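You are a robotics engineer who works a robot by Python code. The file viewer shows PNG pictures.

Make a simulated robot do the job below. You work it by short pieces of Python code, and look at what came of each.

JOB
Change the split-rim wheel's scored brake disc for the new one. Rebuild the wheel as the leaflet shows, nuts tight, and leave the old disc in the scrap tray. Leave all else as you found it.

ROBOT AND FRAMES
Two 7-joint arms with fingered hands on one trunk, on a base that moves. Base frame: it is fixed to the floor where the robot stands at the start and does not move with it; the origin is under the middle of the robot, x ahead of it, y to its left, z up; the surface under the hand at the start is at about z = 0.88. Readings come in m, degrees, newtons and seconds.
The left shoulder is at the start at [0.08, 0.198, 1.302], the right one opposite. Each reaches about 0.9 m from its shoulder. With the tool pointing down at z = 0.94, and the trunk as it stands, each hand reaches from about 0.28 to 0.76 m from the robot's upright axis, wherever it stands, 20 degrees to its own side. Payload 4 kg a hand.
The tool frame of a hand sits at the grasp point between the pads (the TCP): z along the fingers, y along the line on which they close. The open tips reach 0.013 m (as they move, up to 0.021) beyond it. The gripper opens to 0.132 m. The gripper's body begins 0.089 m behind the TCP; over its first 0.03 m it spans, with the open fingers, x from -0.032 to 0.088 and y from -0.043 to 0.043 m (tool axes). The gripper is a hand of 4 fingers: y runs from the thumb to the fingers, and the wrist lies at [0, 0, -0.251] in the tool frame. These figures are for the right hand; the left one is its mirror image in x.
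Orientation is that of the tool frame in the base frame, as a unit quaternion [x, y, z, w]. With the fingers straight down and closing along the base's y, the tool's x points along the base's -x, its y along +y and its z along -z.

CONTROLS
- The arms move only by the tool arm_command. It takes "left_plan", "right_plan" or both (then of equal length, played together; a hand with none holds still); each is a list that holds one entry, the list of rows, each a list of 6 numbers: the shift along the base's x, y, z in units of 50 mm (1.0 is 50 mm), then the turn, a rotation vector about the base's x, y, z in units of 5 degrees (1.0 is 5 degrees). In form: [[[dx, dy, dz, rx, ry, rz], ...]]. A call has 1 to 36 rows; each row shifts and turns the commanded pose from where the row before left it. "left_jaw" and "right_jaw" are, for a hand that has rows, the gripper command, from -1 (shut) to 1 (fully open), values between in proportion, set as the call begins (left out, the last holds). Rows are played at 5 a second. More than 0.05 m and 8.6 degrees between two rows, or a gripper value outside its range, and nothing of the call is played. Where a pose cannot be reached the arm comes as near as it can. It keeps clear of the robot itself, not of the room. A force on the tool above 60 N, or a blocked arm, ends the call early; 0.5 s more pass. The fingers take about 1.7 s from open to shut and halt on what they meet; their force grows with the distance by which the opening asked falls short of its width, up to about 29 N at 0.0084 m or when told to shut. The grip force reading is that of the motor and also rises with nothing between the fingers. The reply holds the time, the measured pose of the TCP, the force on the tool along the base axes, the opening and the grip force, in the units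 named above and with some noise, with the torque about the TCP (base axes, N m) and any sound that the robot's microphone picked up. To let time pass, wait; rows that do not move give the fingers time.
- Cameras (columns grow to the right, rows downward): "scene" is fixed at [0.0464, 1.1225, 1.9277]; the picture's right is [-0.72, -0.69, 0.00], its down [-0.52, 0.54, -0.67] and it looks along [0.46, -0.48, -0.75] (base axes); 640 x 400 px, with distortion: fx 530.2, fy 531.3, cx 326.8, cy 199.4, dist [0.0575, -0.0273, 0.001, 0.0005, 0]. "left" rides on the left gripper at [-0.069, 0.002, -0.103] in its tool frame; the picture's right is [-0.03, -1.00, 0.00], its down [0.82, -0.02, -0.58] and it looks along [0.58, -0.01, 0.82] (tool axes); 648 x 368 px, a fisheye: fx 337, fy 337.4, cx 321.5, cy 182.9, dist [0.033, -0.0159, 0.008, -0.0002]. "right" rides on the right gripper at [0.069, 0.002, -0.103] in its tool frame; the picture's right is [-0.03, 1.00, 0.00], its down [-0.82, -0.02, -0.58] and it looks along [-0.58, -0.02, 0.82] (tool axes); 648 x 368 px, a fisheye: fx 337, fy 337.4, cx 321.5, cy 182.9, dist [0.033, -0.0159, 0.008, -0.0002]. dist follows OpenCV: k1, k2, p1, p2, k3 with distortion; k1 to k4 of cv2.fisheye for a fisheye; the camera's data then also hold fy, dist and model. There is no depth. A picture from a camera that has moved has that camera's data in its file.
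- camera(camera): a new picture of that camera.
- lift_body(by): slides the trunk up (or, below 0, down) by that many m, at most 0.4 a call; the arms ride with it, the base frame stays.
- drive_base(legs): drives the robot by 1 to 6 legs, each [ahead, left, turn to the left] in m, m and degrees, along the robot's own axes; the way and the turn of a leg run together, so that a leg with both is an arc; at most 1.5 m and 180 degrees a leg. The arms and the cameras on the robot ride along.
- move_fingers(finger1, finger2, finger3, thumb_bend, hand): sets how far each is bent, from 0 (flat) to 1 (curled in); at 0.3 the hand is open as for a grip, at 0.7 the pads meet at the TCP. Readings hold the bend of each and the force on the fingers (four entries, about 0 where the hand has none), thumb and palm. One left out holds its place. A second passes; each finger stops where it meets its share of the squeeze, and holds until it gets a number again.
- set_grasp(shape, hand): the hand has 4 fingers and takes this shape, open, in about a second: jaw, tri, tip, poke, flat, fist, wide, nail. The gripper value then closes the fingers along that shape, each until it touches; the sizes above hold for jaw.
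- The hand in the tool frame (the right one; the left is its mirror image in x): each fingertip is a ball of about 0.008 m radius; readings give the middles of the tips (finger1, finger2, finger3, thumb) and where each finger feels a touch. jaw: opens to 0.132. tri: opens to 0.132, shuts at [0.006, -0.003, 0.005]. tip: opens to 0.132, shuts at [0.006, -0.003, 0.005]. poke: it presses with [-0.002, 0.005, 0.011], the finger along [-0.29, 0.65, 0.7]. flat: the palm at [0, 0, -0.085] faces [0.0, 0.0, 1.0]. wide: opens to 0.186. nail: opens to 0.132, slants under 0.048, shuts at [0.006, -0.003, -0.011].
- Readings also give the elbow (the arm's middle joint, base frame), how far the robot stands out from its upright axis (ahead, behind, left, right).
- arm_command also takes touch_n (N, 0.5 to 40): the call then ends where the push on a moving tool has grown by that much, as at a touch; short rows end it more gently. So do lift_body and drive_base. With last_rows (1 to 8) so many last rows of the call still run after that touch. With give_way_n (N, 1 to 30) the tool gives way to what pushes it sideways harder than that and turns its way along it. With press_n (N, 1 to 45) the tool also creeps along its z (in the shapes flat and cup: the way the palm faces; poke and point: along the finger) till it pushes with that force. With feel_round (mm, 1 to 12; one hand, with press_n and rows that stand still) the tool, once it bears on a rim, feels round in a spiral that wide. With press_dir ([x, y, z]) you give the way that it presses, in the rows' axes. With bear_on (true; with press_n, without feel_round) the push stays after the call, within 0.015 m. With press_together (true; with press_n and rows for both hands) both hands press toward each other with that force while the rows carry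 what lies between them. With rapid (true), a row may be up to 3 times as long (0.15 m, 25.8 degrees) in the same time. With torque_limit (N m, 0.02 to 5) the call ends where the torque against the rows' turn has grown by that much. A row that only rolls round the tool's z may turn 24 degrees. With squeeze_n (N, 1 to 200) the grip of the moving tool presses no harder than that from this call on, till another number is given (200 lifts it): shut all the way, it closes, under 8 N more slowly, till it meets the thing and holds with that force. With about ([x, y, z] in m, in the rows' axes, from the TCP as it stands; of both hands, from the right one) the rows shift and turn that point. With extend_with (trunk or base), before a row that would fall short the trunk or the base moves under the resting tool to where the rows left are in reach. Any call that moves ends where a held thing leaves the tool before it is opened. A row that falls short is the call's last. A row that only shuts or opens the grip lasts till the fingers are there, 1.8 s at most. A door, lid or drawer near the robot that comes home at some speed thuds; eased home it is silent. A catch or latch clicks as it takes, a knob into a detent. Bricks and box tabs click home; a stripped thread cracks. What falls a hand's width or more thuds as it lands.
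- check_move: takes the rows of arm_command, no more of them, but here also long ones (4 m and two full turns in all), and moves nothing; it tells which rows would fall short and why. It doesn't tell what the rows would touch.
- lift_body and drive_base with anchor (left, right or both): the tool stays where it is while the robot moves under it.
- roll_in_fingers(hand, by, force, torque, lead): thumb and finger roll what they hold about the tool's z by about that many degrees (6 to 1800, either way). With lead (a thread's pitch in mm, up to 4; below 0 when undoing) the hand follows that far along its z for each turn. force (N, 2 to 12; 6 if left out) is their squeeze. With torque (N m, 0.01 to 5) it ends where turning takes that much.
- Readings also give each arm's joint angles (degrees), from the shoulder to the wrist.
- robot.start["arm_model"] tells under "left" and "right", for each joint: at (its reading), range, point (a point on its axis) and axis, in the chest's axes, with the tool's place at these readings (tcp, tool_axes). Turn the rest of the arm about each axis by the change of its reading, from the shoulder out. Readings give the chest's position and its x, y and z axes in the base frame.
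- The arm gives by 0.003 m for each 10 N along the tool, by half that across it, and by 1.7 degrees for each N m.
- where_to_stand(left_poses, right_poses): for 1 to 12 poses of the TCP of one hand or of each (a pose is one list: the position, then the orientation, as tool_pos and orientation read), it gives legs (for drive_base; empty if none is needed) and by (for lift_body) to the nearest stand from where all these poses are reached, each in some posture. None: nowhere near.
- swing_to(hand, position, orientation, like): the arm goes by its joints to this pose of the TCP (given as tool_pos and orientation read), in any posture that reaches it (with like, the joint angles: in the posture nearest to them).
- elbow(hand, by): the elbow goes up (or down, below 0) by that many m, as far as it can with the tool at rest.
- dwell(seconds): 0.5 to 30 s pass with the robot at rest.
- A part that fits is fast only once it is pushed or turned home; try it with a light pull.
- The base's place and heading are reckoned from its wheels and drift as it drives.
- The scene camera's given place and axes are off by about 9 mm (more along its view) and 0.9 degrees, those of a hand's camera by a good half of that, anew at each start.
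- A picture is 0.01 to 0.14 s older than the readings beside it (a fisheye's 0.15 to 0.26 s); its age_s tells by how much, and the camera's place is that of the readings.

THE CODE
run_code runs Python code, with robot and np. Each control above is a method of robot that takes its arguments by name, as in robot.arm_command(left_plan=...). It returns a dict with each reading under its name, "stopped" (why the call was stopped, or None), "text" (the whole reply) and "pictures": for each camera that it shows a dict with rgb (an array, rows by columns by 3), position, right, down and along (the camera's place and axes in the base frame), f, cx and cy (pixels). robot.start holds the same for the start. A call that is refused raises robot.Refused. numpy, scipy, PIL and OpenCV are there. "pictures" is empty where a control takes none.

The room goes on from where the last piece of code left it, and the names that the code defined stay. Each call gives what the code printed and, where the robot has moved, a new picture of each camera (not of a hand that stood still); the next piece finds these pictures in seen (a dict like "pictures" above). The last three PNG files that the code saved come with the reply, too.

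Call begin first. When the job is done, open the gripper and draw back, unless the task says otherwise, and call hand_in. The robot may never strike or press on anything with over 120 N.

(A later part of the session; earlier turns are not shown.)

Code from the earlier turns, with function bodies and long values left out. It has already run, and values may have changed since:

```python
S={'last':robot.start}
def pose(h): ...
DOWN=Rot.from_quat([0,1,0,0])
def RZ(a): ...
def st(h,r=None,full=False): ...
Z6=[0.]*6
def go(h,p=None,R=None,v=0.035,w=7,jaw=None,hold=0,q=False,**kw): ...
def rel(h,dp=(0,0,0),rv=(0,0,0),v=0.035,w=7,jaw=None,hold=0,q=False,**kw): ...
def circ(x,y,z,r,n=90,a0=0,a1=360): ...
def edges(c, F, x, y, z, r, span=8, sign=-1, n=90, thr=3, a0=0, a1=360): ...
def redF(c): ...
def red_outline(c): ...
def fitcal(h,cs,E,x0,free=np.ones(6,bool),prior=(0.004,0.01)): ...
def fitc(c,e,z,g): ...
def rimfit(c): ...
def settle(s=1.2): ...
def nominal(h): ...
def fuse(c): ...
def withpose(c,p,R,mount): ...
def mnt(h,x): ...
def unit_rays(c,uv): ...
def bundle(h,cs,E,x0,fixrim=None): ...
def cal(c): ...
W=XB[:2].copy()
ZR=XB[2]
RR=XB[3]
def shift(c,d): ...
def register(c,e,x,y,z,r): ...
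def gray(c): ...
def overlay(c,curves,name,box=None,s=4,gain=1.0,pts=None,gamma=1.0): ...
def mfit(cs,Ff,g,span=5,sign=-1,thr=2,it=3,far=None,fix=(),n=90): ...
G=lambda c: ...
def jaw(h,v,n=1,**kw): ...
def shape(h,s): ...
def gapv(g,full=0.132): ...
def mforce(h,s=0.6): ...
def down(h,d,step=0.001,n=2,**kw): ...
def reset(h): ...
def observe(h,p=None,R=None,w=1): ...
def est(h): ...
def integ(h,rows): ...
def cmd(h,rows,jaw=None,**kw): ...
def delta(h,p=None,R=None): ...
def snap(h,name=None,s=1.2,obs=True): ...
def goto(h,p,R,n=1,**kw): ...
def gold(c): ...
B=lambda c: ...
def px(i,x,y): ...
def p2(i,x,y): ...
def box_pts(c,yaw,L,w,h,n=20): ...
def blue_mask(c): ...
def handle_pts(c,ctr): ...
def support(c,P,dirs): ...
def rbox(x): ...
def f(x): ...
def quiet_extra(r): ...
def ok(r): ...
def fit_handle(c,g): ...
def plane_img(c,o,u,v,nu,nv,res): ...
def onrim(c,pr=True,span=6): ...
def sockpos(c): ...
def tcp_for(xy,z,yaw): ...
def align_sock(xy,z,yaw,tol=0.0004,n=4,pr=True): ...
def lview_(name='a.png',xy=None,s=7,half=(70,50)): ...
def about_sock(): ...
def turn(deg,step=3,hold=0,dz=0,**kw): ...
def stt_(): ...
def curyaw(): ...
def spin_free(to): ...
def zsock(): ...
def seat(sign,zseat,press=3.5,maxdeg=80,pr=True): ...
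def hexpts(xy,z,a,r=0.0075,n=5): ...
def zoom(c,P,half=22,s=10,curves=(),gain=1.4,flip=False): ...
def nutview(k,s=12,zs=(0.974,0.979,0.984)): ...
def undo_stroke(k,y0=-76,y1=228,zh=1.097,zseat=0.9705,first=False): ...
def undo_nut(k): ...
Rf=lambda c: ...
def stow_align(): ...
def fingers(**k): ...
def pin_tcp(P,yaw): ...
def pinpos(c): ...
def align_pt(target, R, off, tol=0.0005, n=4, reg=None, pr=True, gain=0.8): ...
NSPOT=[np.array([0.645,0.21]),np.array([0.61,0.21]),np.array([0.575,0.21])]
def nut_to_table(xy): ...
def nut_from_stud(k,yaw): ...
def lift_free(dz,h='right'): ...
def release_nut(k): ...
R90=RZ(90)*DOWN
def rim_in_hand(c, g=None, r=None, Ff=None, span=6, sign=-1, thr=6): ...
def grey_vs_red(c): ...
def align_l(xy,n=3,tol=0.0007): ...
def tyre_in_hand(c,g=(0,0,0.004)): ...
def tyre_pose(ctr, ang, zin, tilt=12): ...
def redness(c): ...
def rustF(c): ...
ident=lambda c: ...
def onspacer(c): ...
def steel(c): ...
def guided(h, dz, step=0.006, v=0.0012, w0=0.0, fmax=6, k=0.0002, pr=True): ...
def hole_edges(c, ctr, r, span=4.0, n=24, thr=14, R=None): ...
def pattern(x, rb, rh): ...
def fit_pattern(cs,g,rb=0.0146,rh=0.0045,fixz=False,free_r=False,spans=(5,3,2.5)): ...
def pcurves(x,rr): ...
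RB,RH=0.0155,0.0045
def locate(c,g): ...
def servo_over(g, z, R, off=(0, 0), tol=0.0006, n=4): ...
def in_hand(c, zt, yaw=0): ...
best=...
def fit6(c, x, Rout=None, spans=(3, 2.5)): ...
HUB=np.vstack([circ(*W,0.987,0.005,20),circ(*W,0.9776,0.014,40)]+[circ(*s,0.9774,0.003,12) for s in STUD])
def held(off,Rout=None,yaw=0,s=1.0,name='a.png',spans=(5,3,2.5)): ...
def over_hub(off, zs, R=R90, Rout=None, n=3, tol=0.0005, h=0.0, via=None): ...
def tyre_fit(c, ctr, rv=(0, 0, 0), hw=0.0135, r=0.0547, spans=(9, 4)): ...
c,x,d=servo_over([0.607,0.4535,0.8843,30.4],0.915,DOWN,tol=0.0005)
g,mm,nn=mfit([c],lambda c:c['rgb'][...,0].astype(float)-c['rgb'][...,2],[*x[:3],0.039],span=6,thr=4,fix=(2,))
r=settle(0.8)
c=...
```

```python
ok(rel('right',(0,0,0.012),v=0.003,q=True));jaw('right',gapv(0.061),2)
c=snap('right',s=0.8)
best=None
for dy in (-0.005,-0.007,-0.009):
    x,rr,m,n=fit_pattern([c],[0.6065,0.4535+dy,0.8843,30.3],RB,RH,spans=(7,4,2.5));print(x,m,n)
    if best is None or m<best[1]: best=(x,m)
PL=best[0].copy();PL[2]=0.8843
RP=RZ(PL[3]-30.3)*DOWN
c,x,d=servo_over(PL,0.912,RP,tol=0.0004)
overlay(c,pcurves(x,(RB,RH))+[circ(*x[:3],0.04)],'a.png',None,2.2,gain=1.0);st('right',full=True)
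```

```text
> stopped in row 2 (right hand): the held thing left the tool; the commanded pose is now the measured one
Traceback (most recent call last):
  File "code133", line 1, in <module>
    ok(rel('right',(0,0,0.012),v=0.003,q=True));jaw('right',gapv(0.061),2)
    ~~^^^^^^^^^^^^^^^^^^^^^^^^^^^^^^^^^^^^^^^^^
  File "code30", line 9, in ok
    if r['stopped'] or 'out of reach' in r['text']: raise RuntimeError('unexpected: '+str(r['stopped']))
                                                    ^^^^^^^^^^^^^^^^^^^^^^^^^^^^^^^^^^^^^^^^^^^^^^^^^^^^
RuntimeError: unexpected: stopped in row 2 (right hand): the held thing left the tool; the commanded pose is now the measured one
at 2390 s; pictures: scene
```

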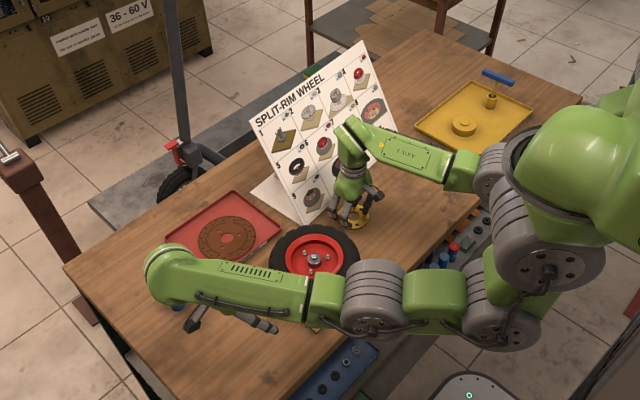

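```python
lift_free(0.010);jaw('right',gapv(0.061),2)
c=snap('right',s=0.8)
best=None
for dy in (-0.005,-0.007,-0.009):
    x,rr,m,n=fit_pattern([c],[0.6065,0.4535+dy,0.8843,30.3],RB,RH,spans=(7,4,2.5));print(x,m,n)
    if best is None or m<best[1]: best=(x,m)
PL=best[0].copy();PL[2]=0.8843
RP=RZ(PL[3]-30.3)*DOWN
c,x,d=servo_over(PL,0.912,RP,tol=0.0004)
overlay(c,pcurves(x,(RB,RH))+[circ(*x[:3],0.04)],'a.png',None,2.2,gain=1.0);st('right',full=True)
```

```text
[ 0.6088  0.4459  0.8847 29.529 ] 0.07 98
[ 0.6088  0.4459  0.8847 29.5292] 0.07 98
[ 0.6088  0.4459  0.8847 29.5291] 0.07 98
  part [ 0.6083  0.4461  0.885  29.5981] rel [  0.18   0.29 -27.34] 0.062 98 tilt [ 0.0014 -0.0035]
t=2394 R p=[0.6074 0.4464 0.9121] yaw=-0.6 z=[ 0.002 -0.004 -1.   ] F=[-0.1, 0.3, -0.3] M=[0.01, 0.01, -0.01] gap=0.0596 grip=0.1 ff=[0.0, 0.0, 0.0, 0.0, 0.0, 0.0] q=[-21.8, 24.2, 10.1, 64.9, 137.2, 122.9, 69.1] elb=[0.3166, 0.3361, 1.1521] tips=[[0.0176, 0.0373, 0.0053], [-0.0182, 0.0376, 0.0053], [-0.018, -0.0372, 0.005], [0.0181, -0.0381, 0.0056]] bend=[0.52, 0.52, 0.52, 0.52]
at 2395 s; pictures: scene, right, a.png
```

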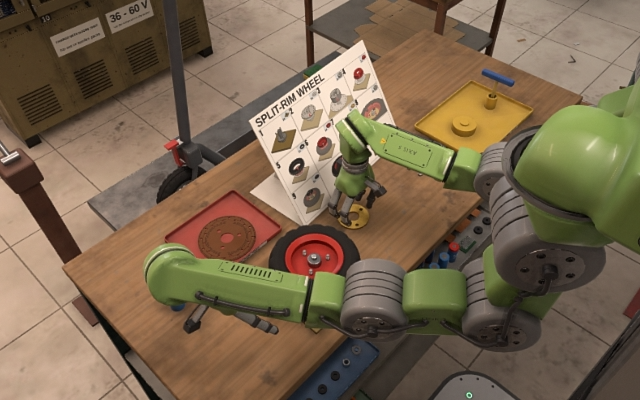

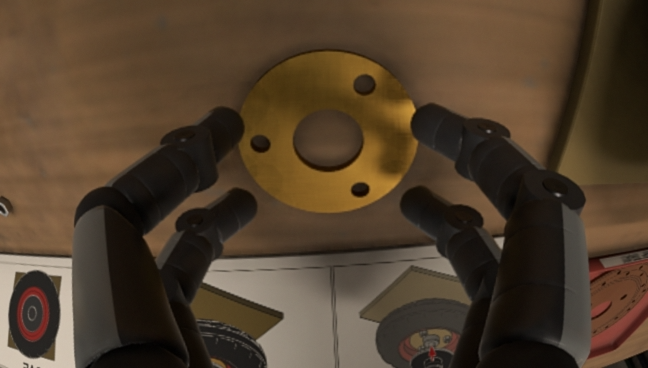

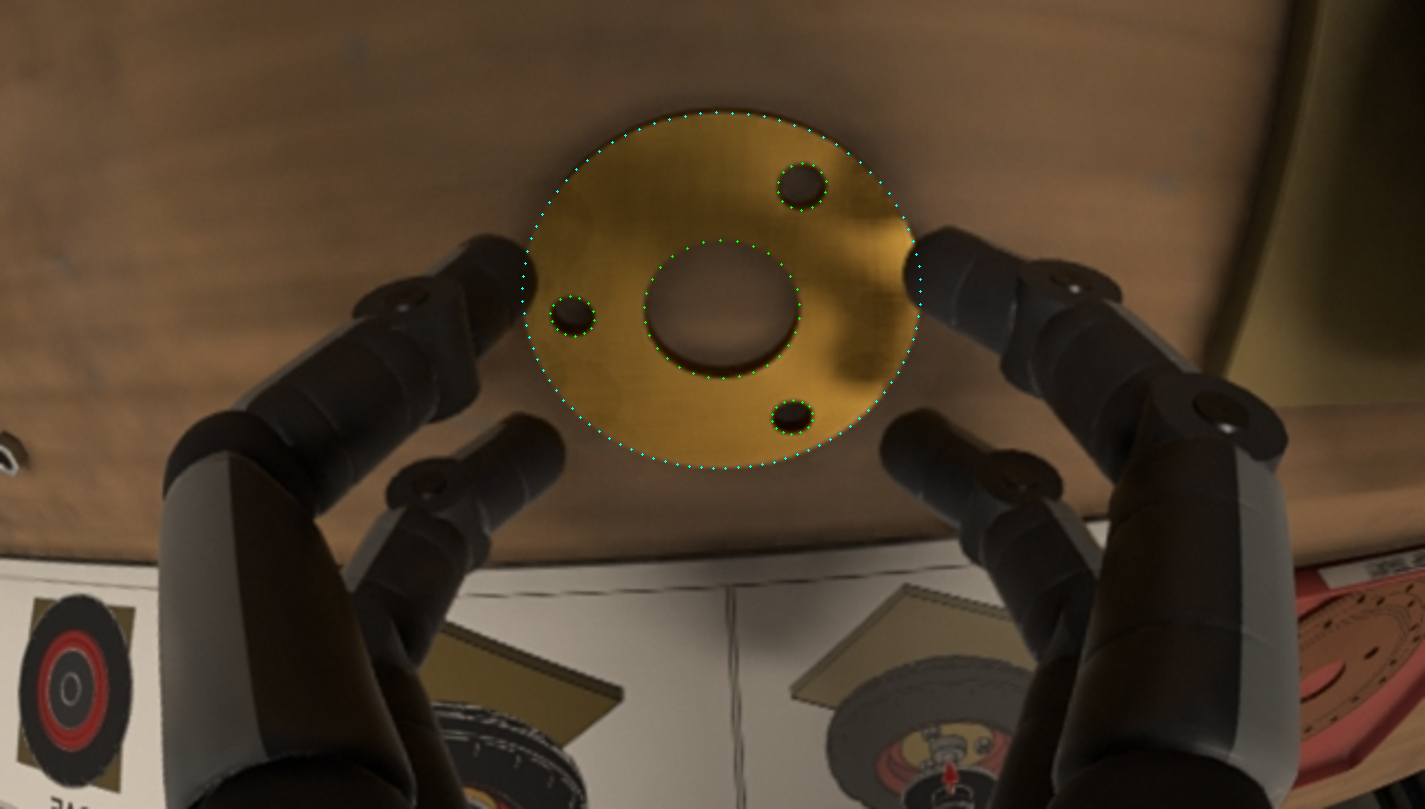

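```python
def pl_hand(off,yaw,s=1.0,pr=True):
    c=snap('right',s=s,obs=False);o=c['P']+c['R'].apply(off);x,rr,m,n=fit_pattern([c],[*o,yaw],RB,RH,spans=(6,3,2.5))
    ctr,Rp,m,n,cur=fit6(c,x,0.04);off2=c['R'].inv().apply(ctr-c['P']);r=S['last']
    if pr: print(f"t={r['clock']:.0f}",'off',(off2*1000).round(2),'rel rot',np.degrees((Rp*RZ(-yaw)).as_rotvec()).round(2),m,n,'F',c['F'],r['right_finger_gap'],r['right_finger forces'],[t[2] if t else None for t in (r.get('right_touch') or [])])
    return c,off2,cur
ok(rel('right',(0.0001,0.0001,-0.010),v=0.003,touch_n=2.5,q=True))
r=down('right',0.015,0.0007,1.8);print(r.get('right_touch'))
r=cmd('right',[Z6]*6,press_n=5);st('right');print(r.get('right_touch'))
r=cmd('right',[Z6]*12,gapv(0.044),press_n=5,squeeze_n=5);st('right');print(r.get('right_touch'))
c,OFF,cur=pl_hand([0,0,0.013],29.6,0.6)
r=rel('right',(0,0,0.0045),v=0.0008,hold=1)
for i in range(5):
    c,OFF,cur=pl_hand(OFF,29.6,3.0)
    if c['F'][2]>-0.6: break
overlay(c,cur,'a.png',(200,30,460,260),5)
```

```text
> stopped in row 10 (right hand): the force on the tool changed by as much as was asked; the commanded pose now lies on the row's line, as far along as the tool got
t=2398 R p=[0.6081 0.4468 0.8977] yaw=-0.6 z=[ 0.002 -0.004 -1.   ] F=[-0.8, -0.6, 1.3] M=[-0.03, 0.0, 0.01] gap=0.0601 grip=0.0 ff=[0.2, 0.0, 0.3, 0.0, 0.5, 0.0] STOP=stopped in row 10 (right hand): the force on the tool changed by as much as was asked; the commanded pose now lies on the row's line, as far along as the tool got
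[None, None, None, [0.0184, -0.0366, 0.0136]]
t=2400 R p=[0.6088 0.4461 0.8967] yaw=-0.7 z=[ 0.002 -0.004 -1.   ] F=[-0.5, 0.5, 4.6] M=[-0.04, 0.08, -0.01] gap=0.0613 grip=0.0 ff=[1.4, 0.4, 1.3, 0.0, 1.5, 0.0]
[[0.0166, 0.0366, 0.0111], [-0.017, 0.0352, 0.0114], [-0.0164, -0.0362, 0.0121], [0.0185, -0.0373, 0.0125]]
t=2402 R p=[0.6079 0.4454 0.8973] yaw=-0.6 z=[ 0.002 -0.002 -1.   ] F=[-0.1, 0.4, 3.5] M=[0.04, -0.02, -0.01] gap=0.0548 grip=5.3 ff=[5.9, 5.1, 4.9, 0.0, 4.9, 0.0]
[[0.0142, 0.0368, 0.0145], [-0.0144, 0.0359, 0.014], [-0.0153, -0.038, 0.0144], [0.015, -0.0369, 0.0122]]
t=2403 off [ 0.79 -0.35 12.99] rel rot [0.06 0.02 0.05] 0.08 178 F [-0.43  0.26  3.64] 0.0548 [5.7, 5.0, 5.0, 0.1, 4.8, 0.0] [0.0146, 0.0143, 0.0134, 0.0134]
t=2405 R p=[0.6075 0.4462 0.8983] yaw=-0.6 z=[-0.    -0.004 -1.   ] F=[0.5, 0.6, -1.5] M=[-0.01, 0.0, -0.02] gap=0.0545 grip=5.2 ff=[5.2, 4.8, 4.5, 0.0, 4.6, 0.0]
t=2408 off [ 0.74 -0.33 13.41] rel rot [-0.19 -0.16 -0.15] 0.069 178 F [ 0.04 -0.14 -1.47] 0.0545 [5.2, 4.9, 4.6, 0.0, 4.6, 0.0] [0.0142, 0.0142, 0.0138, 0.0142]
t=2411 off [ 0.75 -0.33 13.4 ] rel rot [-0.16 -0.13 -0.14] 0.07 187 F [ 0.04  0.24 -1.54] 0.0545 [5.2, 4.8, 4.6, 0.0, 4.5, 0.0] [0.0143, 0.014, 0.0141, 0.0138]
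t=2414 off [ 0.77 -0.34 13.36] rel rot [-0.15 -0.12 -0.14] 0.069 177 F [ 0.06 -0.07 -1.47] 0.0545 [5.3, 4.9, 4.6, 0.1, 4.7, 0.1] [0.0146, 0.0137, 0.0149, 0.0141]
t=2417 off [ 0.76 -0.33 13.37] rel rot [-0.14 -0.12 -0.14] 0.072 182 F [-0.11  0.05 -1.56] 0.0545 [5.2, 4.8, 4.6, 0.0, 4.6, 0.0] [0.0141, 0.0138, 0.0134, 0.0139]
t=2420 off [ 0.76 -0.33 13.37] rel rot [-0.15 -0.12 -0.13] 0.071 179 F [-0.09  0.11 -1.46] 0.0545 [5.1, 4.9, 4.6, 0.1, 4.6, 0.0] [0.0143, 0.0134, 0.0143, 0.0143]
at 2420 s; pictures: scene, right, a.png
```

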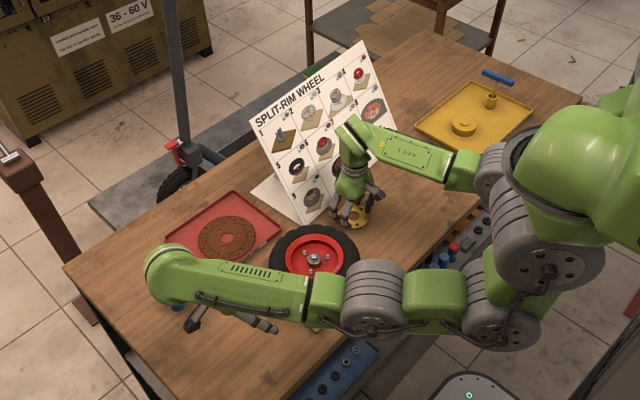

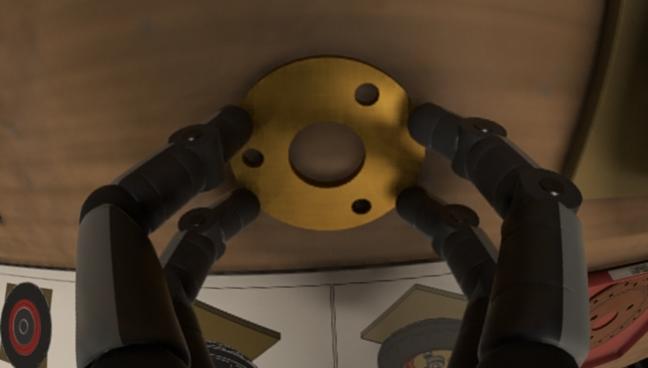

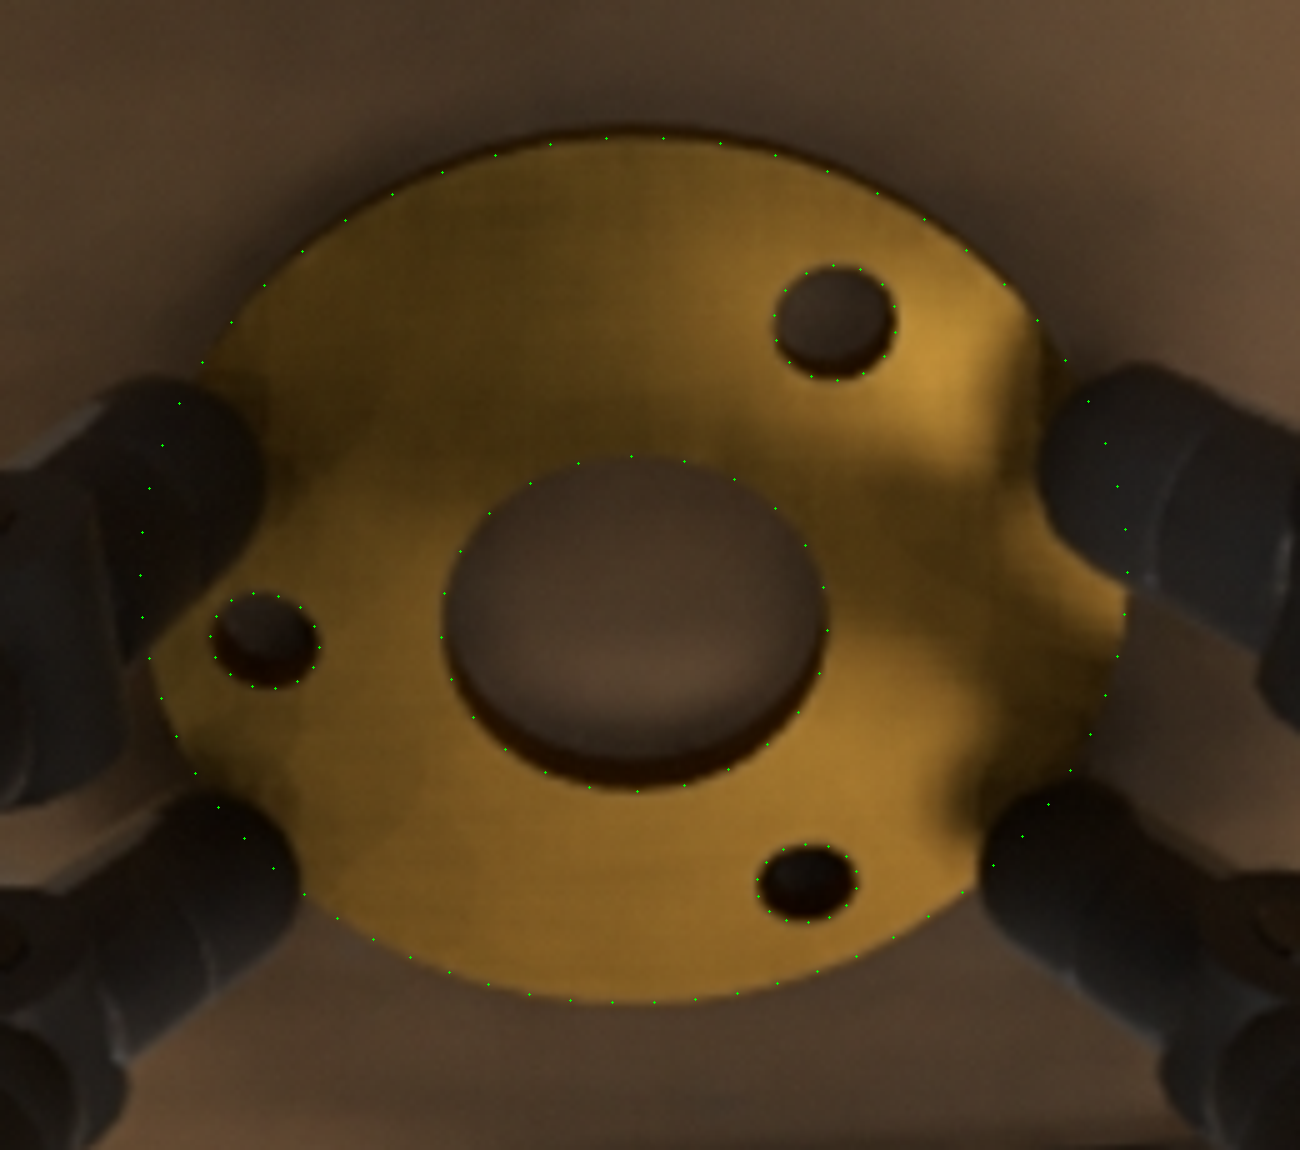

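```python
RPL=RZ(90-0.1)*DOWN
ok(rel('right',(0,0,0.004),v=0.001,q=True))
ok(go('right',[0.545,0.46,0.903],RZ(0)*DOWN,v=0.008,q=True))
c,OFF,cur=pl_hand(OFF,30.2,0.6)
ok(go('right',[0.545,0.46,0.903],RPL,w=3.5,q=True))
c,OFF,cur=pl_hand(OFF,0,1.0)
c,OFF,cur=pl_hand(OFF,0,1.0)
```

```text
t=2424 off [ 0.73 -0.34 13.42] rel rot [ 0.23  0.24 -0.23] 0.072 186 F [-0.2  -0.26 -1.64] 0.0545 [5.1, 4.6, 4.6, 0.1, 4.6, 0.0] [0.0131, 0.0136, 0.0143, 0.0141]
t=2430 off [ 0.78 -0.33 13.42] rel rot [-0.17  0.47 -0.28] 0.077 162 F [ 0.1  -0.07 -1.69] 0.0545 [4.8, 4.5, 4.5, 0.0, 4.5, 0.1] [0.0146, 0.0142, 0.014, 0.0144]
t=2431 off [ 0.8  -0.34 13.37] rel rot [-0.21  0.51 -0.23] 0.079 168 F [-0.09 -0.07 -1.65] 0.0545 [4.8, 4.4, 4.5, 0.1, 4.5, 0.0] [0.0146, 0.0136, 0.0137, 0.0136]
at 2431 s; pictures: scene, right
```

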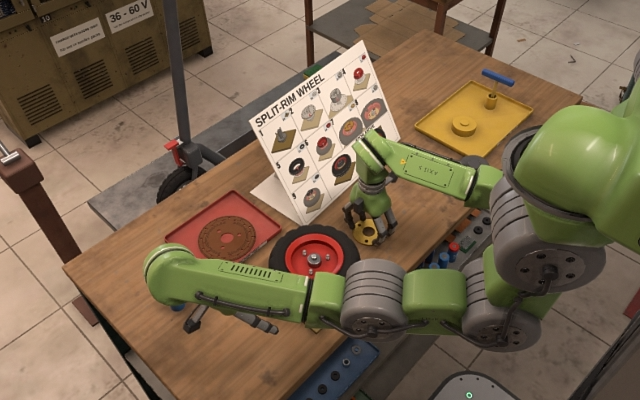

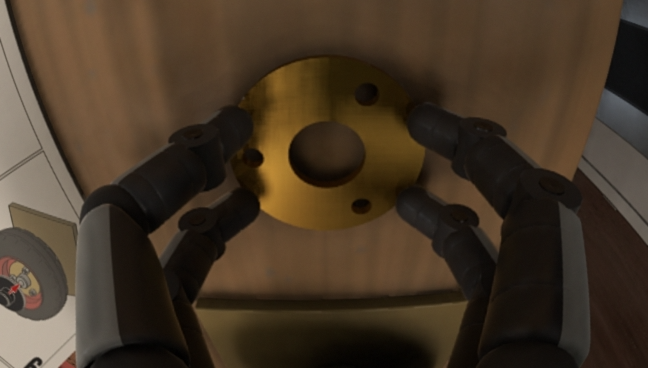

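```python
RPL=RZ(90.15)*DOWN
ok(go('right',[0.543,0.47,1.013],RPL,v=0.008,q=True))
o=RPL.apply(OFF);tgt=W-o[:2]
ok(go('right',[*tgt,1.013],RPL,v=0.012,q=True))
c,OFF,cur=pl_hand(OFF,0,0.8)
ok(go('right',[*tgt,0.999],RPL,v=0.003,q=True))
for i in range(4):
    c=snap('right',s=1.0);c=onrim(c,pr=False)
    o=c['P']+c['R'].apply(OFF);x,rr,m,n=fit_pattern([c],[*o,0],RB,RH);ctr,Rp,m,n,cur=fit6(c,x,0.04)
    e=W-ctr[:2];rv=-np.degrees(Rp.as_rotvec());print(ctr,(e*1000).round(2),rv.round(2),m,n,c['F'])
    if (np.linalg.norm(e)<0.0004 and np.abs(rv).max()<0.7) or i==3: break
    ok(rel('right',[*(e*0.7),0],rv=np.where(np.abs(rv)>0.4,rv*0.7,0),q=True))
overlay(c,cur+[HUB],'a.png',(200,30,460,260),5)
```

```text
t=2439 off [ 0.65 -0.32 13.87] rel rot [0.2  0.21 0.04] 0.094 180 F [-0.29  0.15 -1.29] 0.0543 [4.5, 4.1, 4.4, 0.0, 4.4, 0.1] [0.0151, 0.0141, 0.0152, 0.0144]
[0.541  0.6547 0.9836] [-0.49 -2.01] [-0.17 -0.3  -0.07] 0.104 180 [-0.03 -0.1  -1.69]
[0.5405 0.653  0.9834] [-0.02 -0.31] [-0.19 -0.22 -0.01] 0.105 184 [-0.23  0.01 -1.59]
at 2443 s; pictures: scene, right, a.png
```

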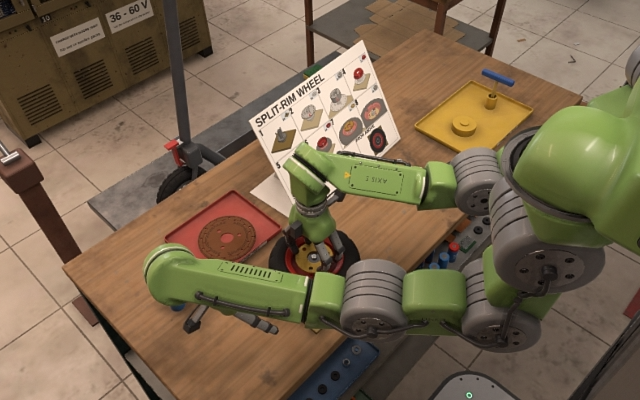

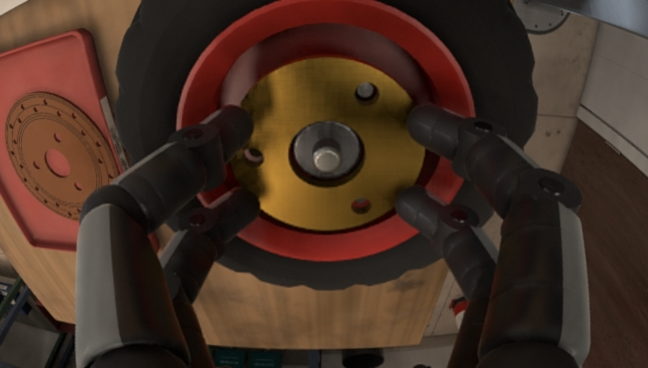

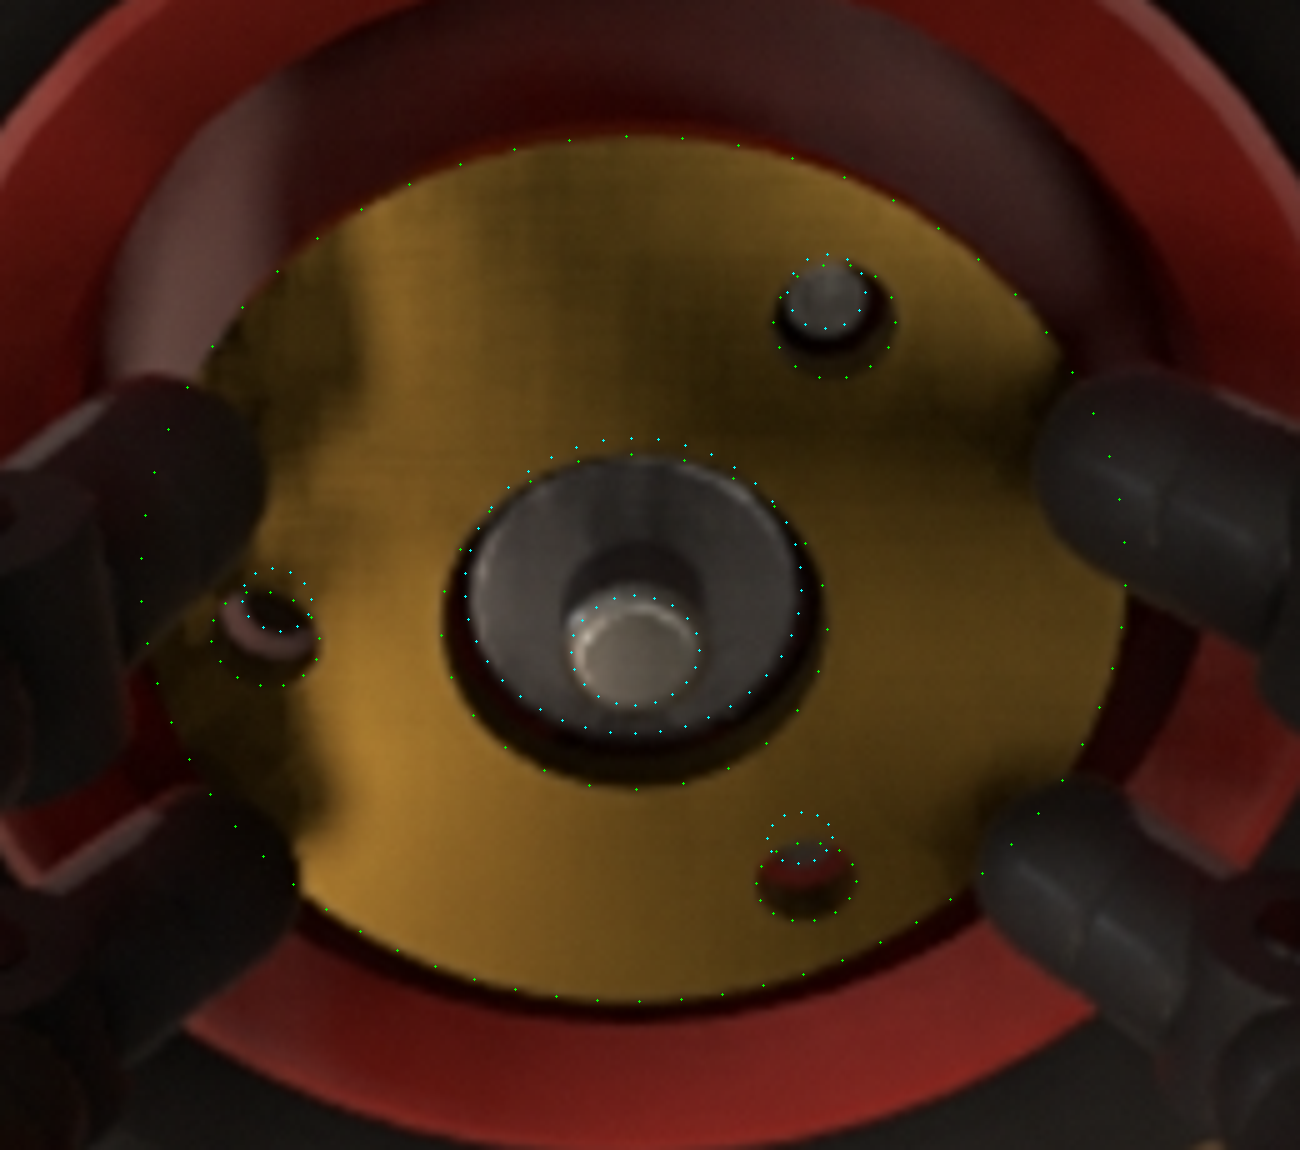

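```python
g=guided('right',-0.0135,step=0.0045,v=0.0009,w0=-1.5,fmax=2.2)
print(g)
if g: r=down('right',0.008,0.0006,2.5)
c=snap('right',s=0.8,obs=False);c=onrim(c);print(c['F'])
o=c['P']+c['R'].apply(OFF);g_,mm,nn=mfit([c],lambda c:c['rgb'][...,1].astype(float)-c['rgb'][...,2],[*o,0.04],span=5,thr=2,fix=(3,));print(o,g_,mm,nn)
overlay(c,[circ(*W,0.9674,0.04),HUB],'a.png',(180,10,480,280),4.5)
```

```text
z [0.5392, 0.6529, 0.9925] F [-0.07 -0.24 -1.79] M [0.02, 0.01, 0.0] [0.0152, 0.0137, 0.0147, 0.0149]
  z [0.5401, 0.6544, 0.9885] F [ 0.19  0.21 -1.61] M [0.02, 0.02, 0.0] [0.016, 0.0136, 0.0137, 0.0137]
  z [0.5408, 0.6539, 0.9833] F [ 0.09 -0.07 -1.79] M [0.02, 0.04, -0.03] [0.0143, 0.0136, 0.015, 0.0141]
True
   > stopped in row 7 (right hand): the force on the tool changed by as much as was asked; the commanded pose now lies on the row's line, as far along as the tool got
t=2450 R p=[0.5393 0.6539 0.9829] yaw=89.9 z=[-0.003  0.    -1.   ] F=[-0.7, -0.2, 0.1] M=[0.02, -0.02, 0.01] gap=0.0543 grip=5.1 ff=[4.7, 5.6, 5.5, 0.0, 4.6, 0.0] STOP=stopped in row 7 (right hand): the force on the tool changed by as much as was asked; the commanded pose now lies on the row's line, as far along as the tool got
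reg [-0.08 -0.   -1.09] 57 0.056 TCP [0.5403 0.6538 0.9812]
[ 0.04 -0.16  0.21]
[0.5405 0.6532 0.9674] [0.5405 0.6529 0.9678 0.04  ] 0.055 63
at 2451 s; pictures: scene, right, a.png
```

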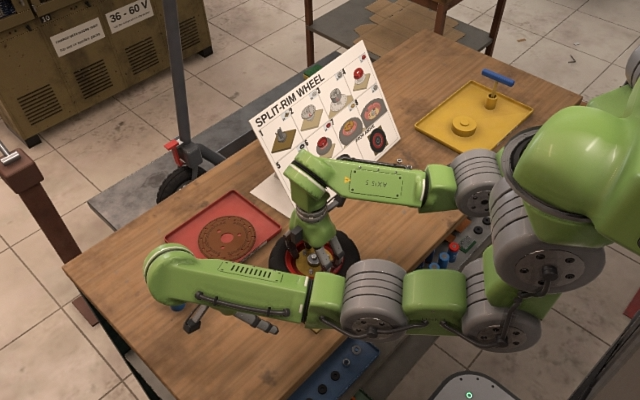

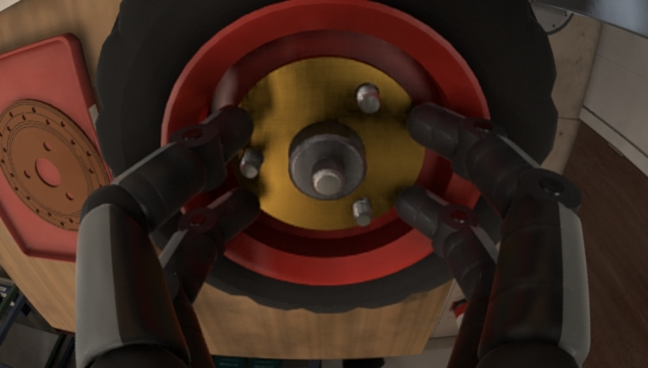

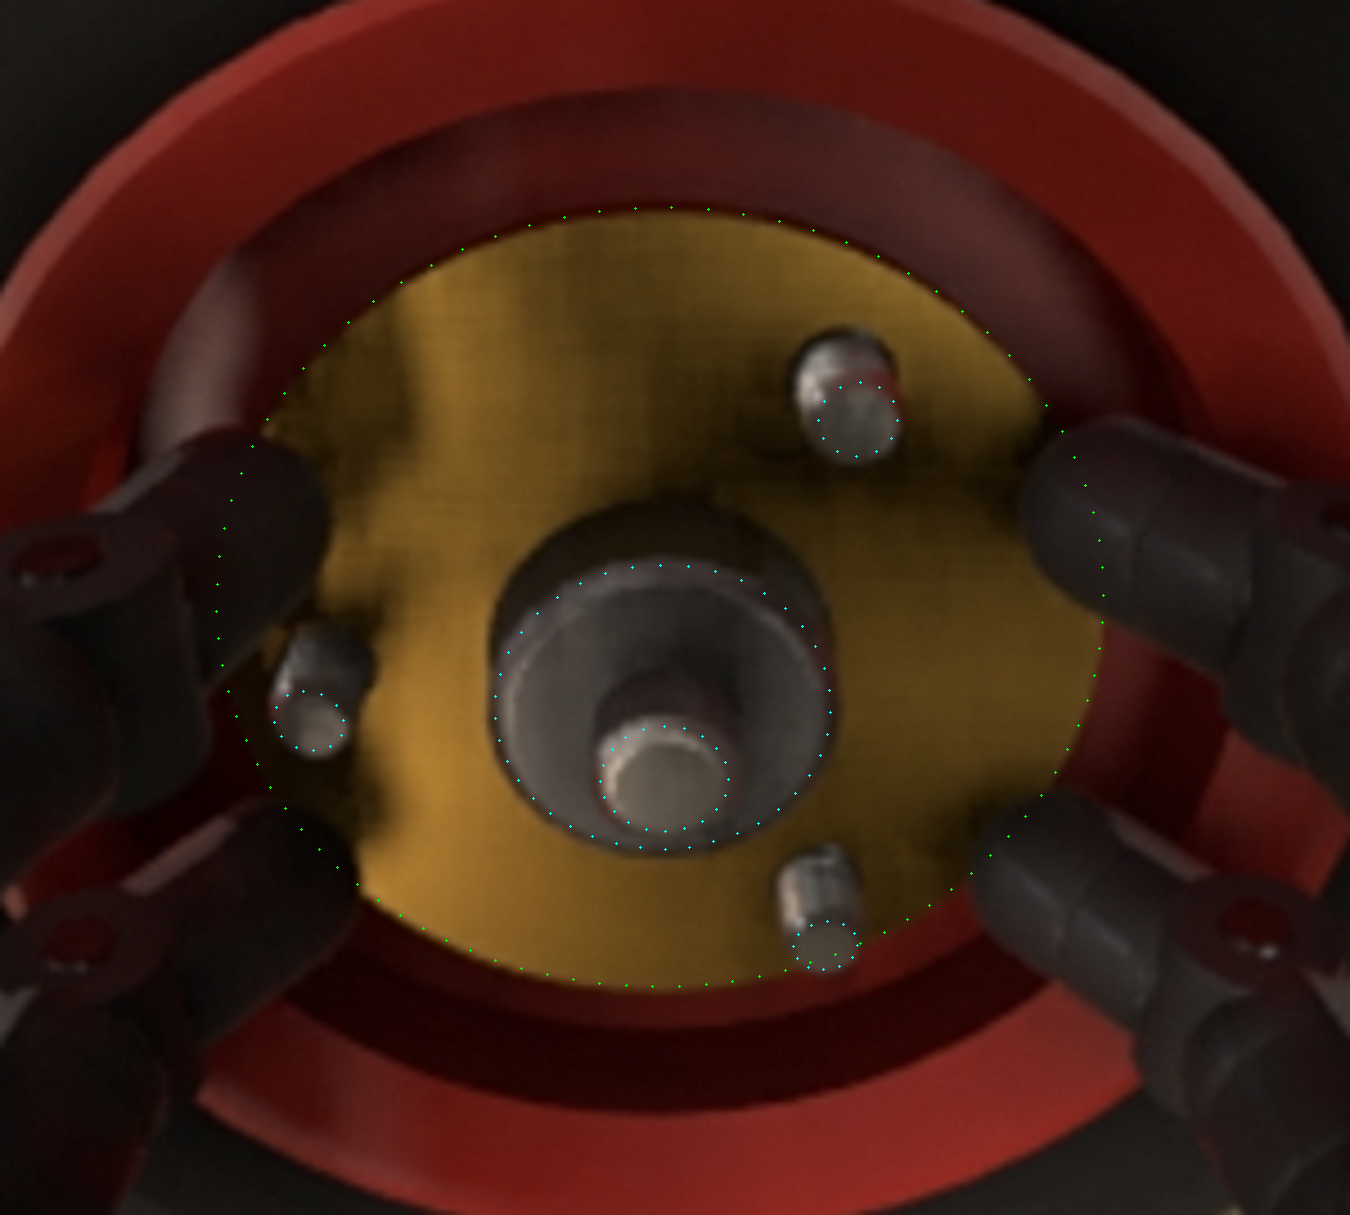

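```python
r=jaw('right',gapv(0.0585),4);settle(0.6);st('right')
lift_free(0.012);st('right')
ok(rel('right',(0,0,1.04-pose('right')[0][2]),v=0.012,q=True))
c=snap('right','plate_seated',s=0.8);c2=onrim(c)
overlay(c2,[HUB,circ(*W,ZR,RR),circ(*W,0.9674,0.04)],'a.png',(180,0,480,230),4.5,gain=1.3)
```

```text
t=2453 R p=[0.5395 0.6538 0.9831] yaw=89.9 z=[-0.003  0.    -1.   ] F=[0.4, -1.2, 0.3] M=[0.03, 0.0, 0.02] gap=0.0591 grip=0.0 ff=[0.0, 1.4, 0.4, 0.0, 0.1, 0.1]
t=2454 R p=[0.541  0.6541 0.9936] yaw=89.9 z=[-0.003  0.    -1.   ] F=[0.3, 0.1, 0.0] M=[-0.03, -0.02, 0.0] gap=0.0592 grip=0.0 ff=[0.0, 0.0, 0.0, 0.1, 0.0, 0.1]
reg [0.63 0.02 0.03] 65 0.048 TCP [0.5406 0.6546 1.0393]
at 2456 s; pictures: scene, right, a.png
```

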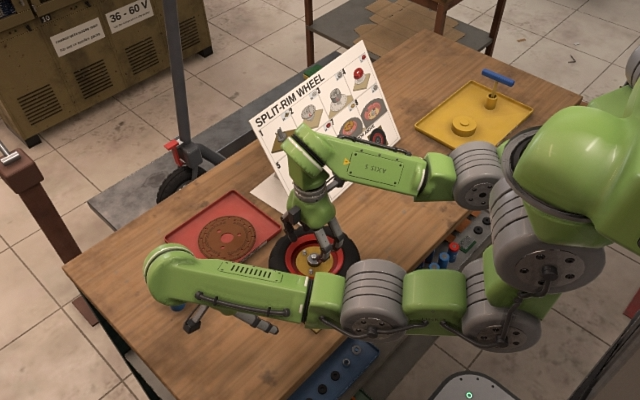

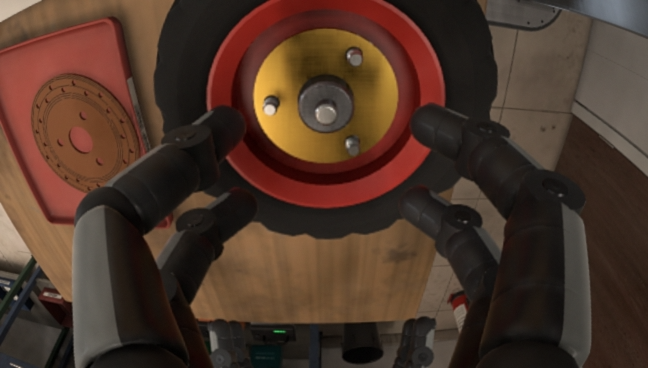

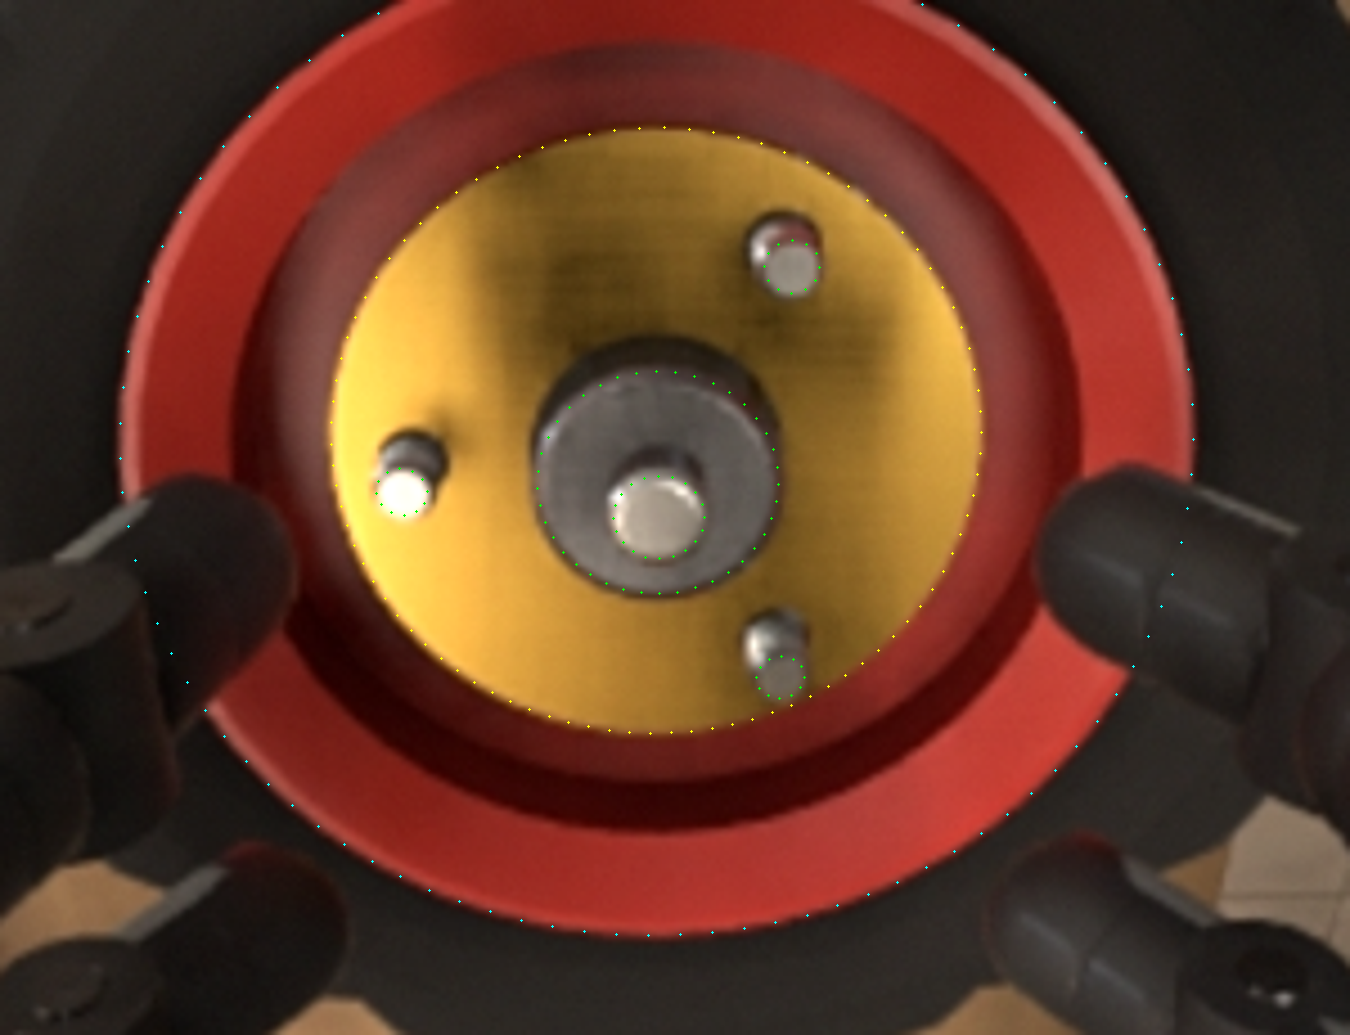

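```python
ok(go('right',[0.55,0.45,1.04],R90,q=True))
ok(go('right',[0.56,0.36,1.02],DOWN,q=True))
shape('right','jaw');jaw('right',None,1,squeeze_n=8)
for i in range(4):
    r=fingers(finger1=0,thumb_bend=0,finger2=.655,finger3=.655)
    if abs(r['right_bend'][1]-0.655)<0.012 and r['right_bend'][0]<0.02: break
p,R=pin_tcp([*NSPOT[1],0.97],0);ok(go('right',p,R,q=True))
p,R=pin_tcp([*NSPOT[1],0.925],0);ok(go('right',p,R,v=0.01,q=True))
c=snap('right','nuts_view',s=1.0);st('right',full=True)
overlay(c,[np.vstack([hexpts(n,0.887,0) for n in NSPOT])],'a.png',(230,10,430,230),5,gain=1.3)
```

```text
[0.11, 0.39, 0.4, 0.24] [[0.0186, 0.0939, -0.0051], [-0.0173, 0.0578, 0.01], [-0.0187, -0.0561, 0.0093], [0.0185, -0.0951, -0.008]] [0.0, 0.0, 0.1, 0.0, 0.0, 0.1] 0.1738
[0.02, 0.51, 0.52, 0.25] [[0.0175, 0.1014, -0.0114], [-0.0186, 0.0371, 0.0113], [-0.0184, -0.0361, 0.0105], [0.0173, -0.0988, -0.0099]] [0.0, 0.1, 0.0, 0.1, 0.0, 0.1] 0.1845
[0.04, 0.62, 0.61, 0.28] [[0.0185, 0.0978, -0.0078], [-0.0179, 0.0195, 0.0078], [-0.0183, -0.0216, 0.008], [0.0183, -0.0957, -0.0073]] [0.0, 0.1, 0.1, 0.1, 0.1, 0.1] 0.1796
[0.1, 0.65, 0.65, 0.11] [[0.0171, 0.0934, -0.0036], [-0.0181, 0.016, 0.0046], [-0.0178, -0.0173, 0.0057], [0.0179, -0.101, -0.01]] [0.0, 0.0, 0.0, 0.0, 0.0, 0.1] 0.1789
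t=2473 R p=[0.5928 0.2092 0.9303] yaw=0.1 z=[ 0.    -0.006 -1.   ] F=[0.3, -0.3, -0.5] M=[-0.02, 0.02, 0.01] gap=0.1934 grip=0.0 ff=[0.0, 0.0, 0.0, 0.1, 0.0, 0.0] q=[6.4, 5.8, 32.9, 63.9, 133.8, 128.4, 36.7] elb=[0.2863, 0.2478, 1.1533] tips=[[0.0179, 0.1035, -0.0135], [-0.0181, 0.016, 0.0046], [-0.0178, -0.0173, 0.0057], [0.0178, -0.1044, -0.0141]] bend=[0.0, 0.65, 0.65, 0.14]
at 2473 s; pictures: scene, right, a.png
```

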